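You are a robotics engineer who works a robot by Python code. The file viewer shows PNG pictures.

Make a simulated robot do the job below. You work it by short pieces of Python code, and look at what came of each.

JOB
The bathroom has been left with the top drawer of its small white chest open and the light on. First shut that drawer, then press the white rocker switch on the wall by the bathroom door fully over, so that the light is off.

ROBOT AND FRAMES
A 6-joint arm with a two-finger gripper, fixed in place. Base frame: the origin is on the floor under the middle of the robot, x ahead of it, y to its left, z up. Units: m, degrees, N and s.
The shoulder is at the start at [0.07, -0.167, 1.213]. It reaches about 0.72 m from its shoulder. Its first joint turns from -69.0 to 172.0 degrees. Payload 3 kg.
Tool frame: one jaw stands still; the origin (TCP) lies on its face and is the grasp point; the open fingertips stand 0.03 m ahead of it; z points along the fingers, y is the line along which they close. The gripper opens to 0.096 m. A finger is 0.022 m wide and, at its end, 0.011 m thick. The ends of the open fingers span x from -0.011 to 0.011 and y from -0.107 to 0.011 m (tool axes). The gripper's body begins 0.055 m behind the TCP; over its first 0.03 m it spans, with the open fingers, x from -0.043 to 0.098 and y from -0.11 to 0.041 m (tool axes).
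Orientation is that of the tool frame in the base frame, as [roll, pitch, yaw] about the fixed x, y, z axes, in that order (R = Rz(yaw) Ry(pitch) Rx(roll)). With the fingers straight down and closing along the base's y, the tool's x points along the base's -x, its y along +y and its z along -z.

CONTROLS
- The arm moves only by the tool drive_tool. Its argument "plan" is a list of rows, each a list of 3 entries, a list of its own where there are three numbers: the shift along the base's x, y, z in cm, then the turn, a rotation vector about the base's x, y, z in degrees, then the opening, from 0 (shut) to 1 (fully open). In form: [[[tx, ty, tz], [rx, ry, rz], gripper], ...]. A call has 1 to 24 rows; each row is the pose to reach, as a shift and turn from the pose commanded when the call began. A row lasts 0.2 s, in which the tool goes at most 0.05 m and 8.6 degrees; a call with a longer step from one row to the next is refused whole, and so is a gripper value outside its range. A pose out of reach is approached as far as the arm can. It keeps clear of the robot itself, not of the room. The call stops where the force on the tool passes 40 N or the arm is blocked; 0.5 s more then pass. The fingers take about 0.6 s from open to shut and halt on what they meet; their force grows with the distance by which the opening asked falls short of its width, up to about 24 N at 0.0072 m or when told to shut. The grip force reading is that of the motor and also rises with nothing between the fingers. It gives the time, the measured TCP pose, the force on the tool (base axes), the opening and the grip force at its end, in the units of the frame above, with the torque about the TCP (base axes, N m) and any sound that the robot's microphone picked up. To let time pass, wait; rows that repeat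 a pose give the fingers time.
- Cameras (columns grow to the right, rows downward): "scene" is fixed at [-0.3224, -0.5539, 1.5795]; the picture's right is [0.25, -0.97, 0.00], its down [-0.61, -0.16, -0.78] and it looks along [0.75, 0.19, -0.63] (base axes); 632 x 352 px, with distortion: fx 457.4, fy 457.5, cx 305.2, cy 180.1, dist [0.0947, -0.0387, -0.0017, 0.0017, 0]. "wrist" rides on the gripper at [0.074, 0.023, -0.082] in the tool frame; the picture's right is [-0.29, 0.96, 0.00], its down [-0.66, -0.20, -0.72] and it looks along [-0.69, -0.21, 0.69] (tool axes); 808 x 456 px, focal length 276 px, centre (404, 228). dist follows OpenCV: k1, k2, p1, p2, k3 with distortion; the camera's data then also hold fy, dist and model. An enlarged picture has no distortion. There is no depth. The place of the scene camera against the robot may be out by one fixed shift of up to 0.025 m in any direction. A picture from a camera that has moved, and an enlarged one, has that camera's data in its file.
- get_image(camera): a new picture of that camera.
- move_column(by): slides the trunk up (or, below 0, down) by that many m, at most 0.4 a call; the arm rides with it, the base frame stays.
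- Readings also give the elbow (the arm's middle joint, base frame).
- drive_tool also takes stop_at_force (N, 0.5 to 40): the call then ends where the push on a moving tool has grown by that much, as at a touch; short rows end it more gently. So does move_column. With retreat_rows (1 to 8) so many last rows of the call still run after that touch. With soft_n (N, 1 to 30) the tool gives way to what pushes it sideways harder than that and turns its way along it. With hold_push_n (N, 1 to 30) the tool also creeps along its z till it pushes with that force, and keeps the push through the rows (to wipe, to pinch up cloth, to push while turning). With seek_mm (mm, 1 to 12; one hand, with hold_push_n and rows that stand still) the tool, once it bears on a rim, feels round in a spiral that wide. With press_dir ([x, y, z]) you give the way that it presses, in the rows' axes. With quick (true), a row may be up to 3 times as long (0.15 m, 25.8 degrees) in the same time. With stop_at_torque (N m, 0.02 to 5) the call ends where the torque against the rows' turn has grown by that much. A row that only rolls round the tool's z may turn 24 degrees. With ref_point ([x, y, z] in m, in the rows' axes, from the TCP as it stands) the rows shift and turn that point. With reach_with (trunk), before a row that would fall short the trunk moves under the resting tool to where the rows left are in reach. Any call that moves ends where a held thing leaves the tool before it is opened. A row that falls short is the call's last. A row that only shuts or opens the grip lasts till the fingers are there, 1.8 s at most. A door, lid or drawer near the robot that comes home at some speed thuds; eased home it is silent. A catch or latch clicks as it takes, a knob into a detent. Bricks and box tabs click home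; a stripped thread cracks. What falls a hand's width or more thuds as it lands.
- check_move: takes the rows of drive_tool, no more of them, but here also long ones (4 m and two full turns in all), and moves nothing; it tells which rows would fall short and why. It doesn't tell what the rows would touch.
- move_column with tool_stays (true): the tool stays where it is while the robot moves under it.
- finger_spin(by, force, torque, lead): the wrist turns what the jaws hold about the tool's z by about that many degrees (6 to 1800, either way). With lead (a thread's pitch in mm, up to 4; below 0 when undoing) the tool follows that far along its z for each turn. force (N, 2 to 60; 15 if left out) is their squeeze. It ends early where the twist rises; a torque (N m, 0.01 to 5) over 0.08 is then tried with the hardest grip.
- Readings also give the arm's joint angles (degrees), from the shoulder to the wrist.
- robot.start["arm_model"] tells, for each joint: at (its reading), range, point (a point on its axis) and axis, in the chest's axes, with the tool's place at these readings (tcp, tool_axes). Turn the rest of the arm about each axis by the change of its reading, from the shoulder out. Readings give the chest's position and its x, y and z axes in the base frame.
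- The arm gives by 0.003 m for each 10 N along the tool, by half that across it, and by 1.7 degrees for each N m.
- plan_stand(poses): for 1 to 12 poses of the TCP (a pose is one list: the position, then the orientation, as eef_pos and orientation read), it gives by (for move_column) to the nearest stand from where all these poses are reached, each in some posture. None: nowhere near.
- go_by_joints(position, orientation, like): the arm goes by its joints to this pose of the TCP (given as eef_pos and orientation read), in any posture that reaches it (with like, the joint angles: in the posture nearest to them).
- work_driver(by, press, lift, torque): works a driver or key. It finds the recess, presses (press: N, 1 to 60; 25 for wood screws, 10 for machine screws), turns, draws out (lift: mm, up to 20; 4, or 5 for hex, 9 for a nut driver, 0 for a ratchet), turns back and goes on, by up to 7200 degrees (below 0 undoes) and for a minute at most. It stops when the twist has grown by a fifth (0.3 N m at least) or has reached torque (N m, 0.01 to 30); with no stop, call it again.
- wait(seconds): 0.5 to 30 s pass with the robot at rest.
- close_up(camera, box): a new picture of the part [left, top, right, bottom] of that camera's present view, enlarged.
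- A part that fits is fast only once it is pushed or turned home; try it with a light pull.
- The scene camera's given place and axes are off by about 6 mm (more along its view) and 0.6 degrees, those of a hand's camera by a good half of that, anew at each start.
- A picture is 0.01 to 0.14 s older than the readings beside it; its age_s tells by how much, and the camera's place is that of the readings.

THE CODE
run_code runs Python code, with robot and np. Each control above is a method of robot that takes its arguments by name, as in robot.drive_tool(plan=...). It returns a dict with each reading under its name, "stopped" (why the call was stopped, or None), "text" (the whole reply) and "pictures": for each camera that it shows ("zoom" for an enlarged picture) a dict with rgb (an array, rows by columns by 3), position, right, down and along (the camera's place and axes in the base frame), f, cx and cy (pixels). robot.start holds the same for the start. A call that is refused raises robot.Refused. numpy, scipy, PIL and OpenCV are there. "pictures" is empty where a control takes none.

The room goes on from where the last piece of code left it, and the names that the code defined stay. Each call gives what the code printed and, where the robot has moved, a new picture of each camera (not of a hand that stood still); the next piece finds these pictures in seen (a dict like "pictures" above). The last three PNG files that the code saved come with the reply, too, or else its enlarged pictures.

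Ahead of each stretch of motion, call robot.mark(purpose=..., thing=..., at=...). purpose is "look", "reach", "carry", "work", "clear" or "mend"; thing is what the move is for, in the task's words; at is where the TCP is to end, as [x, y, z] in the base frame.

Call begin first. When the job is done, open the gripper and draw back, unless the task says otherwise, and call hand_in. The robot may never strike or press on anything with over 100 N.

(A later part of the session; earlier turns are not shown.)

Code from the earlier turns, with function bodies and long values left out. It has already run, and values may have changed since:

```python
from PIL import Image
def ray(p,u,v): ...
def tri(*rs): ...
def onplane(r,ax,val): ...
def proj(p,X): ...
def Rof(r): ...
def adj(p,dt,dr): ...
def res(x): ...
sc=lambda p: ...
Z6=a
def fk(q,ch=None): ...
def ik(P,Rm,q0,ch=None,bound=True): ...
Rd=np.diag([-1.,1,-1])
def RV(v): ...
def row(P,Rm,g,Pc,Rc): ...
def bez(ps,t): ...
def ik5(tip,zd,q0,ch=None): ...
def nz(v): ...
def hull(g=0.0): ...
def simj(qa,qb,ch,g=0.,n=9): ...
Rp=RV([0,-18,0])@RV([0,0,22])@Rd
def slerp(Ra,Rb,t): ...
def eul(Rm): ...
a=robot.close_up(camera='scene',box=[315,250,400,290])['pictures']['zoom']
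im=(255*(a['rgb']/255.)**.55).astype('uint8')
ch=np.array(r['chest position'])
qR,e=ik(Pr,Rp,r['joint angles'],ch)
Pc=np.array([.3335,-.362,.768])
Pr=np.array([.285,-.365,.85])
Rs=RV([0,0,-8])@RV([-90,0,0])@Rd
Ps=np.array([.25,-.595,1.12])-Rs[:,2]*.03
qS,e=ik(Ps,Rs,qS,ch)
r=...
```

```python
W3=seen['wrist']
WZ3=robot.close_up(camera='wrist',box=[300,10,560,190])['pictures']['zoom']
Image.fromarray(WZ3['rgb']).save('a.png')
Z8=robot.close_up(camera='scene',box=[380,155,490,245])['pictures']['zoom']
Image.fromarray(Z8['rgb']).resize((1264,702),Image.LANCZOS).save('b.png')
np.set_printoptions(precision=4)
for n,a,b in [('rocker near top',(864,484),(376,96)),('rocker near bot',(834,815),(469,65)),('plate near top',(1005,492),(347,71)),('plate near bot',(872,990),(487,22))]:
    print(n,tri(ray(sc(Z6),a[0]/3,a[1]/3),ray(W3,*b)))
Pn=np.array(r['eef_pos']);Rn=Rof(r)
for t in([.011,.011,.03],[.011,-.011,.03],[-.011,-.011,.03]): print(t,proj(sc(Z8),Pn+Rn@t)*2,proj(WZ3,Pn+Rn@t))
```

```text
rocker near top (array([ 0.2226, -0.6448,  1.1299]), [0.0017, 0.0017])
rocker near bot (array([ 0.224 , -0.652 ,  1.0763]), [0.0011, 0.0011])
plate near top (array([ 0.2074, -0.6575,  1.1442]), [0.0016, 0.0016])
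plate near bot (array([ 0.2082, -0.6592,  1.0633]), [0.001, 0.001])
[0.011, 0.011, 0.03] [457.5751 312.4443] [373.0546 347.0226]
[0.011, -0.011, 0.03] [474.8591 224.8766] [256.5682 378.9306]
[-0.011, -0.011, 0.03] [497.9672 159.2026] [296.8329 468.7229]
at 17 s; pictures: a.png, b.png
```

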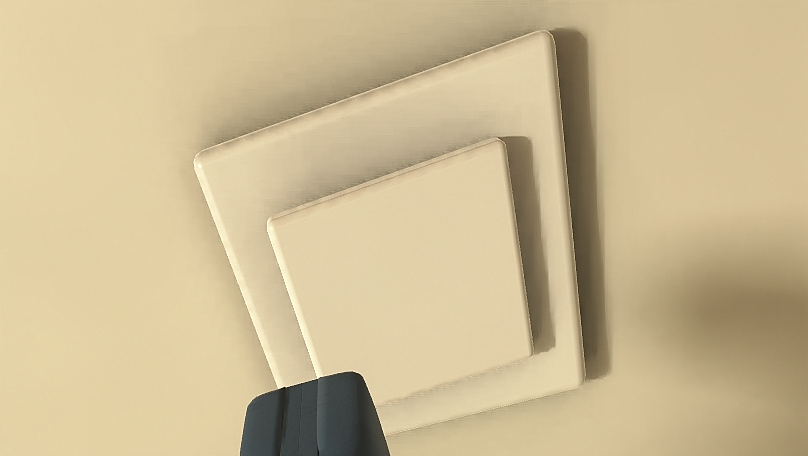

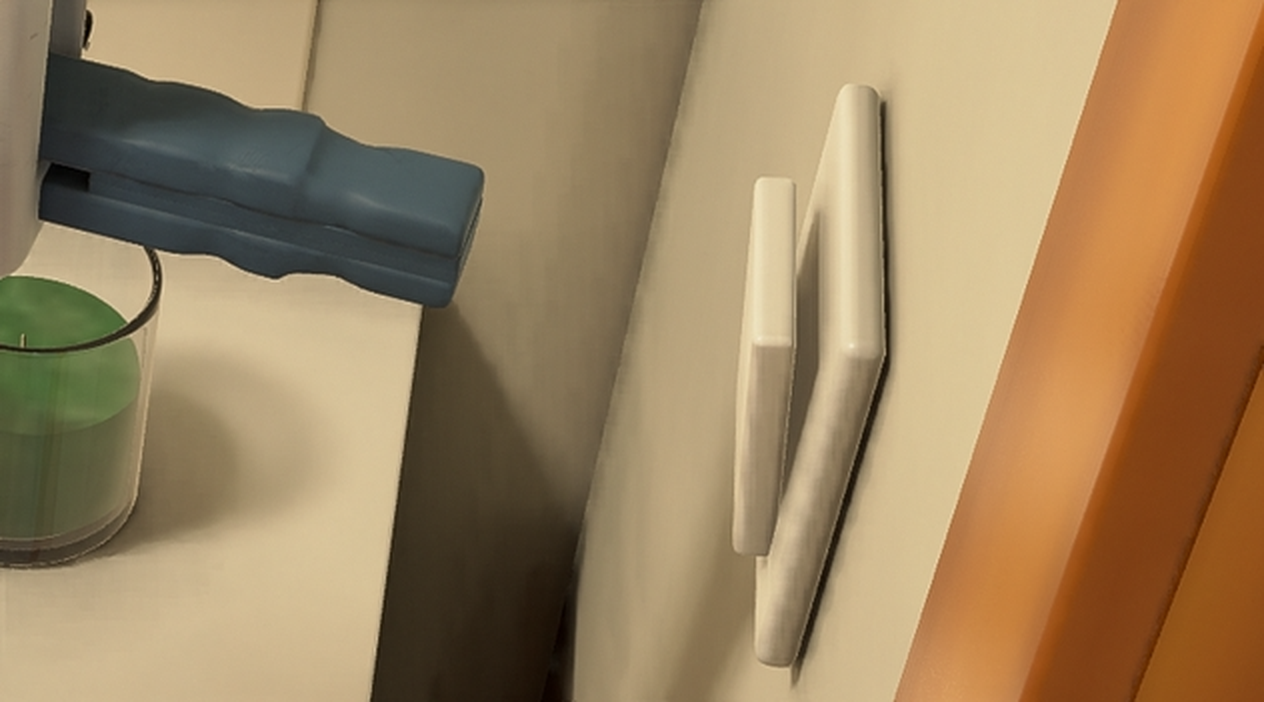

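```python
Pa=np.array([.2545,-.605,1.124])
robot.mark(purpose='reach',thing='white rocker switch',at=Pa.tolist())
r=robot.drive_tool(plan=[row(Ps+(Pa-Ps)*t,Rs,0,Ps,Rs) for t in(.3,.72,1)]);print(r['text'])
if not r['stopped']:
    robot.mark(purpose='work',thing='white rocker switch',at=[.2545,-.621,1.124])
    r=robot.drive_tool(plan=[[[0,-d,0],[0,0,0],0] for d in(.4,.75,1.0,1.2,1.4,1.6,1.8,2.0,2.2,2.4)],stop_at_force=8);print(r['text'])
a=robot.close_up(camera='scene',box=[425,160,490,245])['pictures']['zoom']
im=a['rgb'].astype(float);print(im.mean());im=(255*(im/im.max())**.7).astype('uint8')
Image.fromarray(im).resize((1264,702),Image.LANCZOS).save('a.png')
```

```text
clock: 18.4
eef_pos: [0.2555, -0.6052, 1.1244]
orientation: [-90.1, 0.1, 172.0]
wrist_force: [0.8, -0.1, -0.7]
ft_torque: [-0.02, 0.01, -0.01]
finger_gap: 0.0001
grip_force: 18.1
joint angles: [-27.6, 58.1, 0.0, 90.8, -28.2, -97.9, 27.5]
elbow: [0.0319, -0.3892, 1.2062]
joints allow a turn about the tool's z of: [140.0, -200.0]
trunk travel left (down, up): [-0.921, 0.019]
chest position: [-0.0008, -0.004, 1.3432]
chest axes: [[1.0, 0.0, 0.0002], [0.0, 1.0, 0.003], [-0.0002, -0.003, 1.0]]
clock: 21.0
eef_pos: [0.2538, -0.6221, 1.1245]
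orientation: [-90.3, 0.0, 172.1]
wrist_force: [-0.6, 2.8, -0.3]
ft_torque: [0.01, -0.01, 0.02]
finger_gap: 0.0001
grip_force: 18.0
joint angles: [-28.0, 60.2, 0.0, 87.7, -25.8, -94.8, 29.4]
elbow: [0.0312, -0.3941, 1.2153]
joints allow a turn about the tool's z of: [140.0, -200.0]
trunk travel left (down, up): [-0.921, 0.019]
chest position: [-0.0004, -0.002, 1.3433]
chest axes: [[1.0, 0.0, 0.0002], [0.0, 1.0, 0.0018], [-0.0002, -0.0018, 1.0]]
heard: click
stopped in row 10: the force on the tool changed by as much as was asked; the commanded pose now lies on the row's line, as far along as the tool got
48.66718808227247
at 21 s; pictures: scene, wrist, a.png
```

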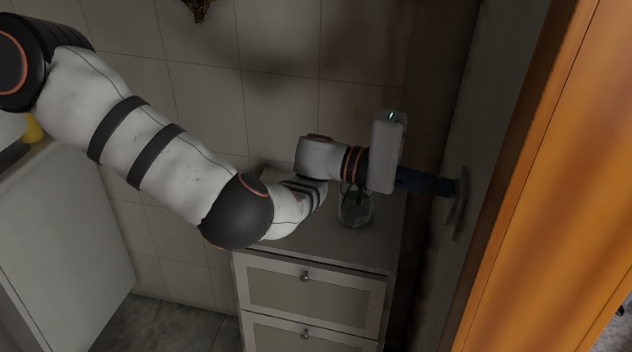

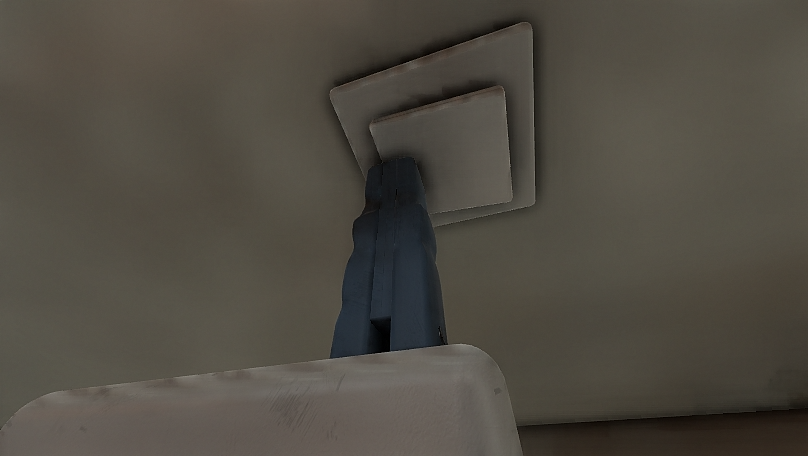

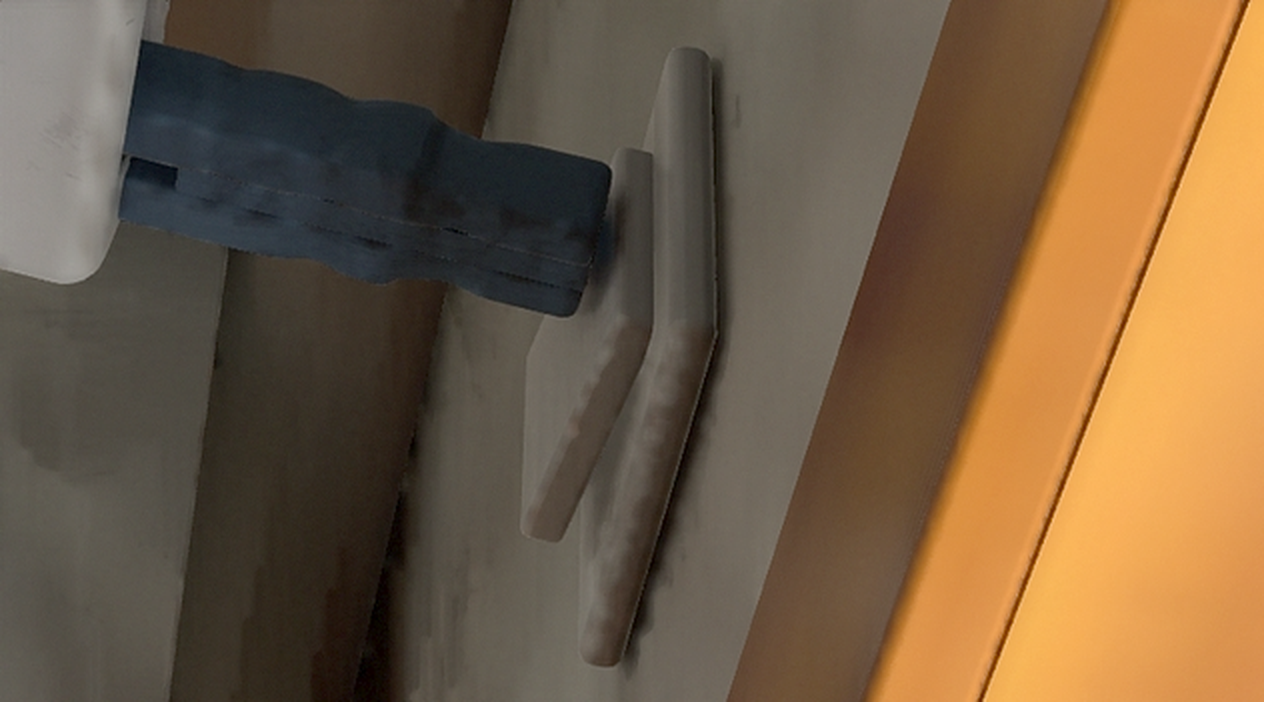

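```python
plan=[[[.14*d,d,0],[0,0,0],g] for d,g in[(1.2,0),(3.6,.2),(6.4,.5),(8.7,.8),(10,1)]]
c=robot.check_move(plan=plan)['text'];print(c)
if 'every row' in c:
    robot.mark(purpose='clear',thing='white rocker switch',at=[.268,-.522,1.124])
    r=robot.drive_tool(plan=plan);print(r['text'])
for n,b in(('a',[425,160,490,245]),('b',[215,160,420,352])):
    a=robot.close_up(camera='scene',box=b)['pictures']['zoom']
    im=a['rgb'].astype(float);im=(255*(im/im.max())**.65).astype('uint8')
    Image.fromarray(im).resize((1264,702),Image.LANCZOS).save(n+'.png')
```

```text
every row is in reach
clock: 23.0
eef_pos: [0.2699, -0.5243, 1.1235]
orientation: [-90.1, 0.1, 172.1]
wrist_force: [-0.2, -0.8, 0.3]
ft_torque: [-0.03, 0.0, 0.01]
finger_gap: 0.0956
grip_force: 0.0
joint angles: [-18.9, 40.9, 0.0, 98.3, -47.6, -103.1, 13.2]
elbow: [0.0313, -0.3406, 1.145]
joints allow a turn about the tool's z of: [160.0, -180.0]
trunk travel left (down, up): [-0.921, 0.019]
chest position: [-0.0001, -0.0026, 1.3423]
chest axes: [[1.0, 0.0, 0.0002], [0.0, 1.0, 0.0025], [-0.0002, -0.0025, 1.0]]
at 23 s; pictures: scene, wrist, a.png, b.png
```

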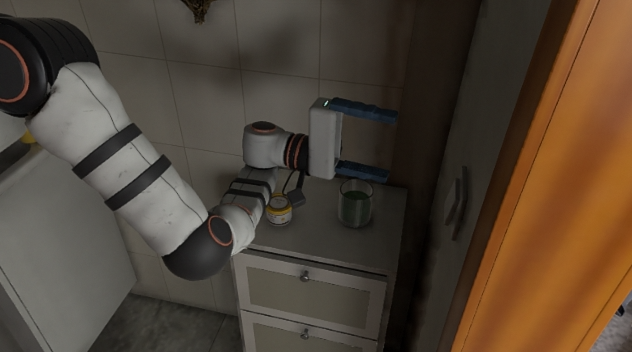

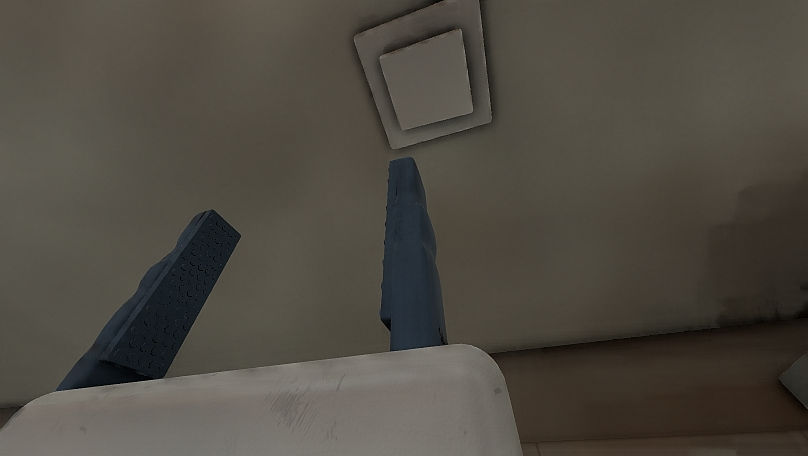

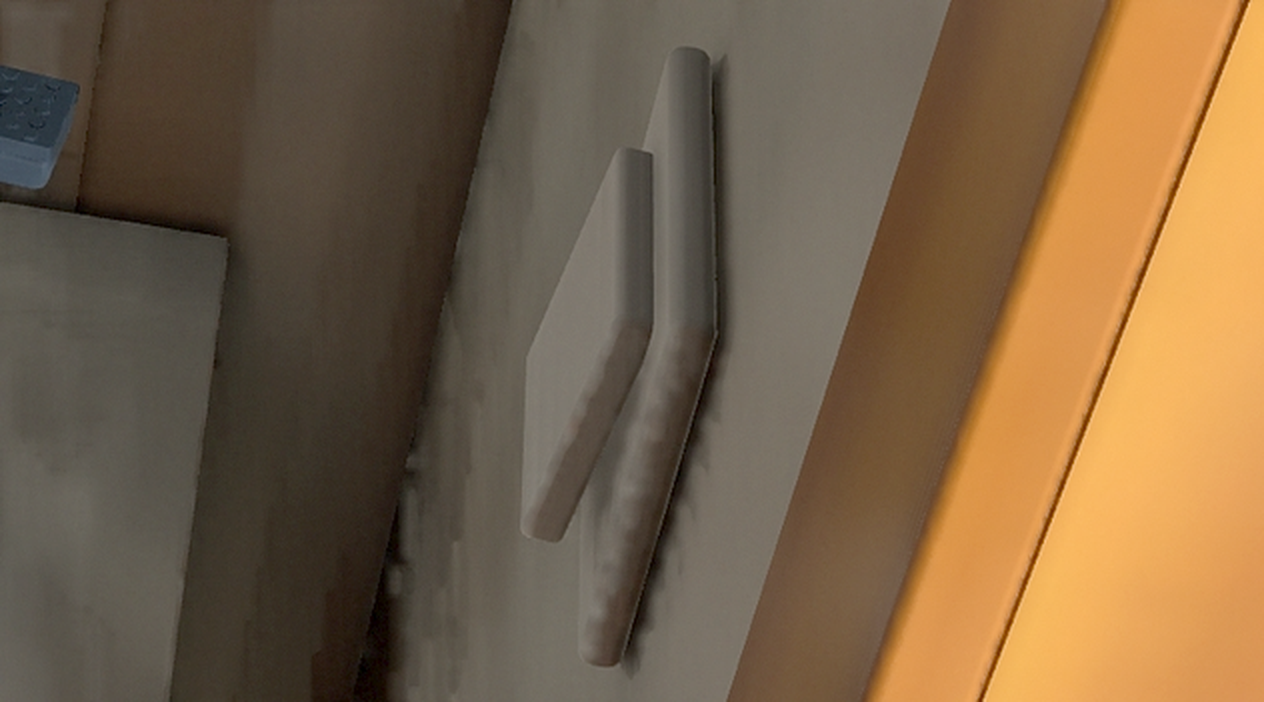

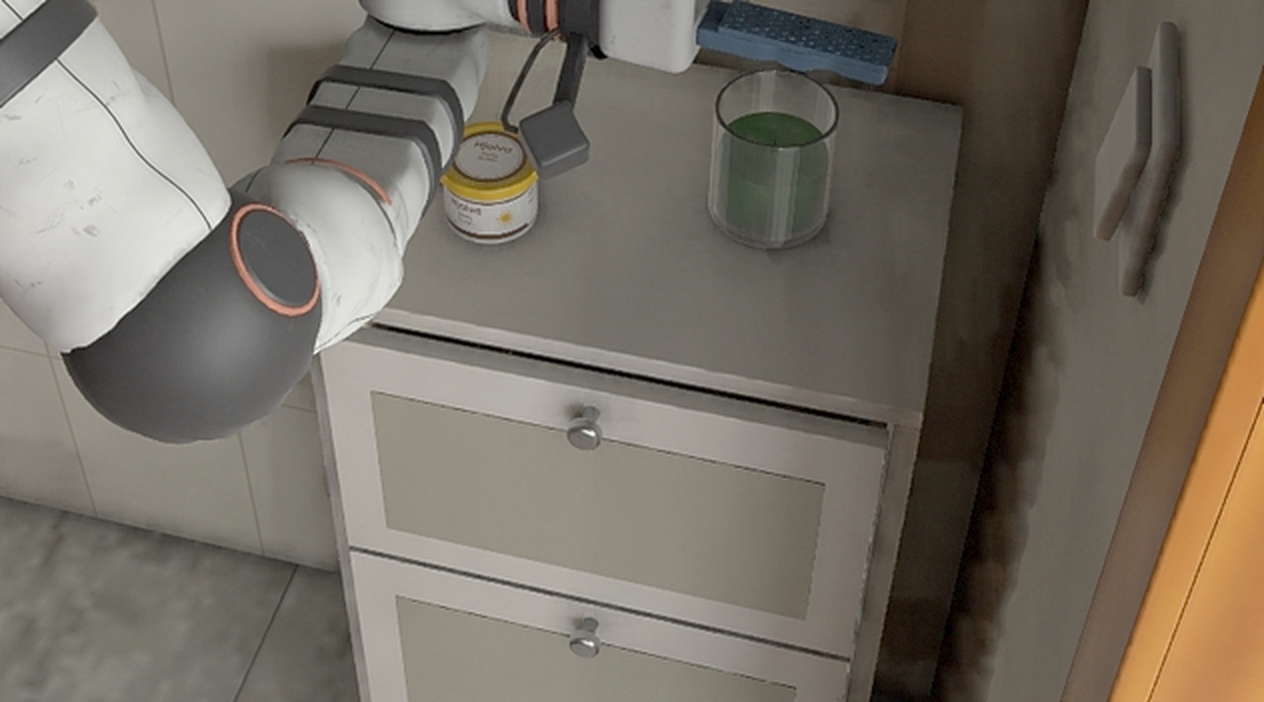

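Request:
hand_in()

```text
Handed in.
```

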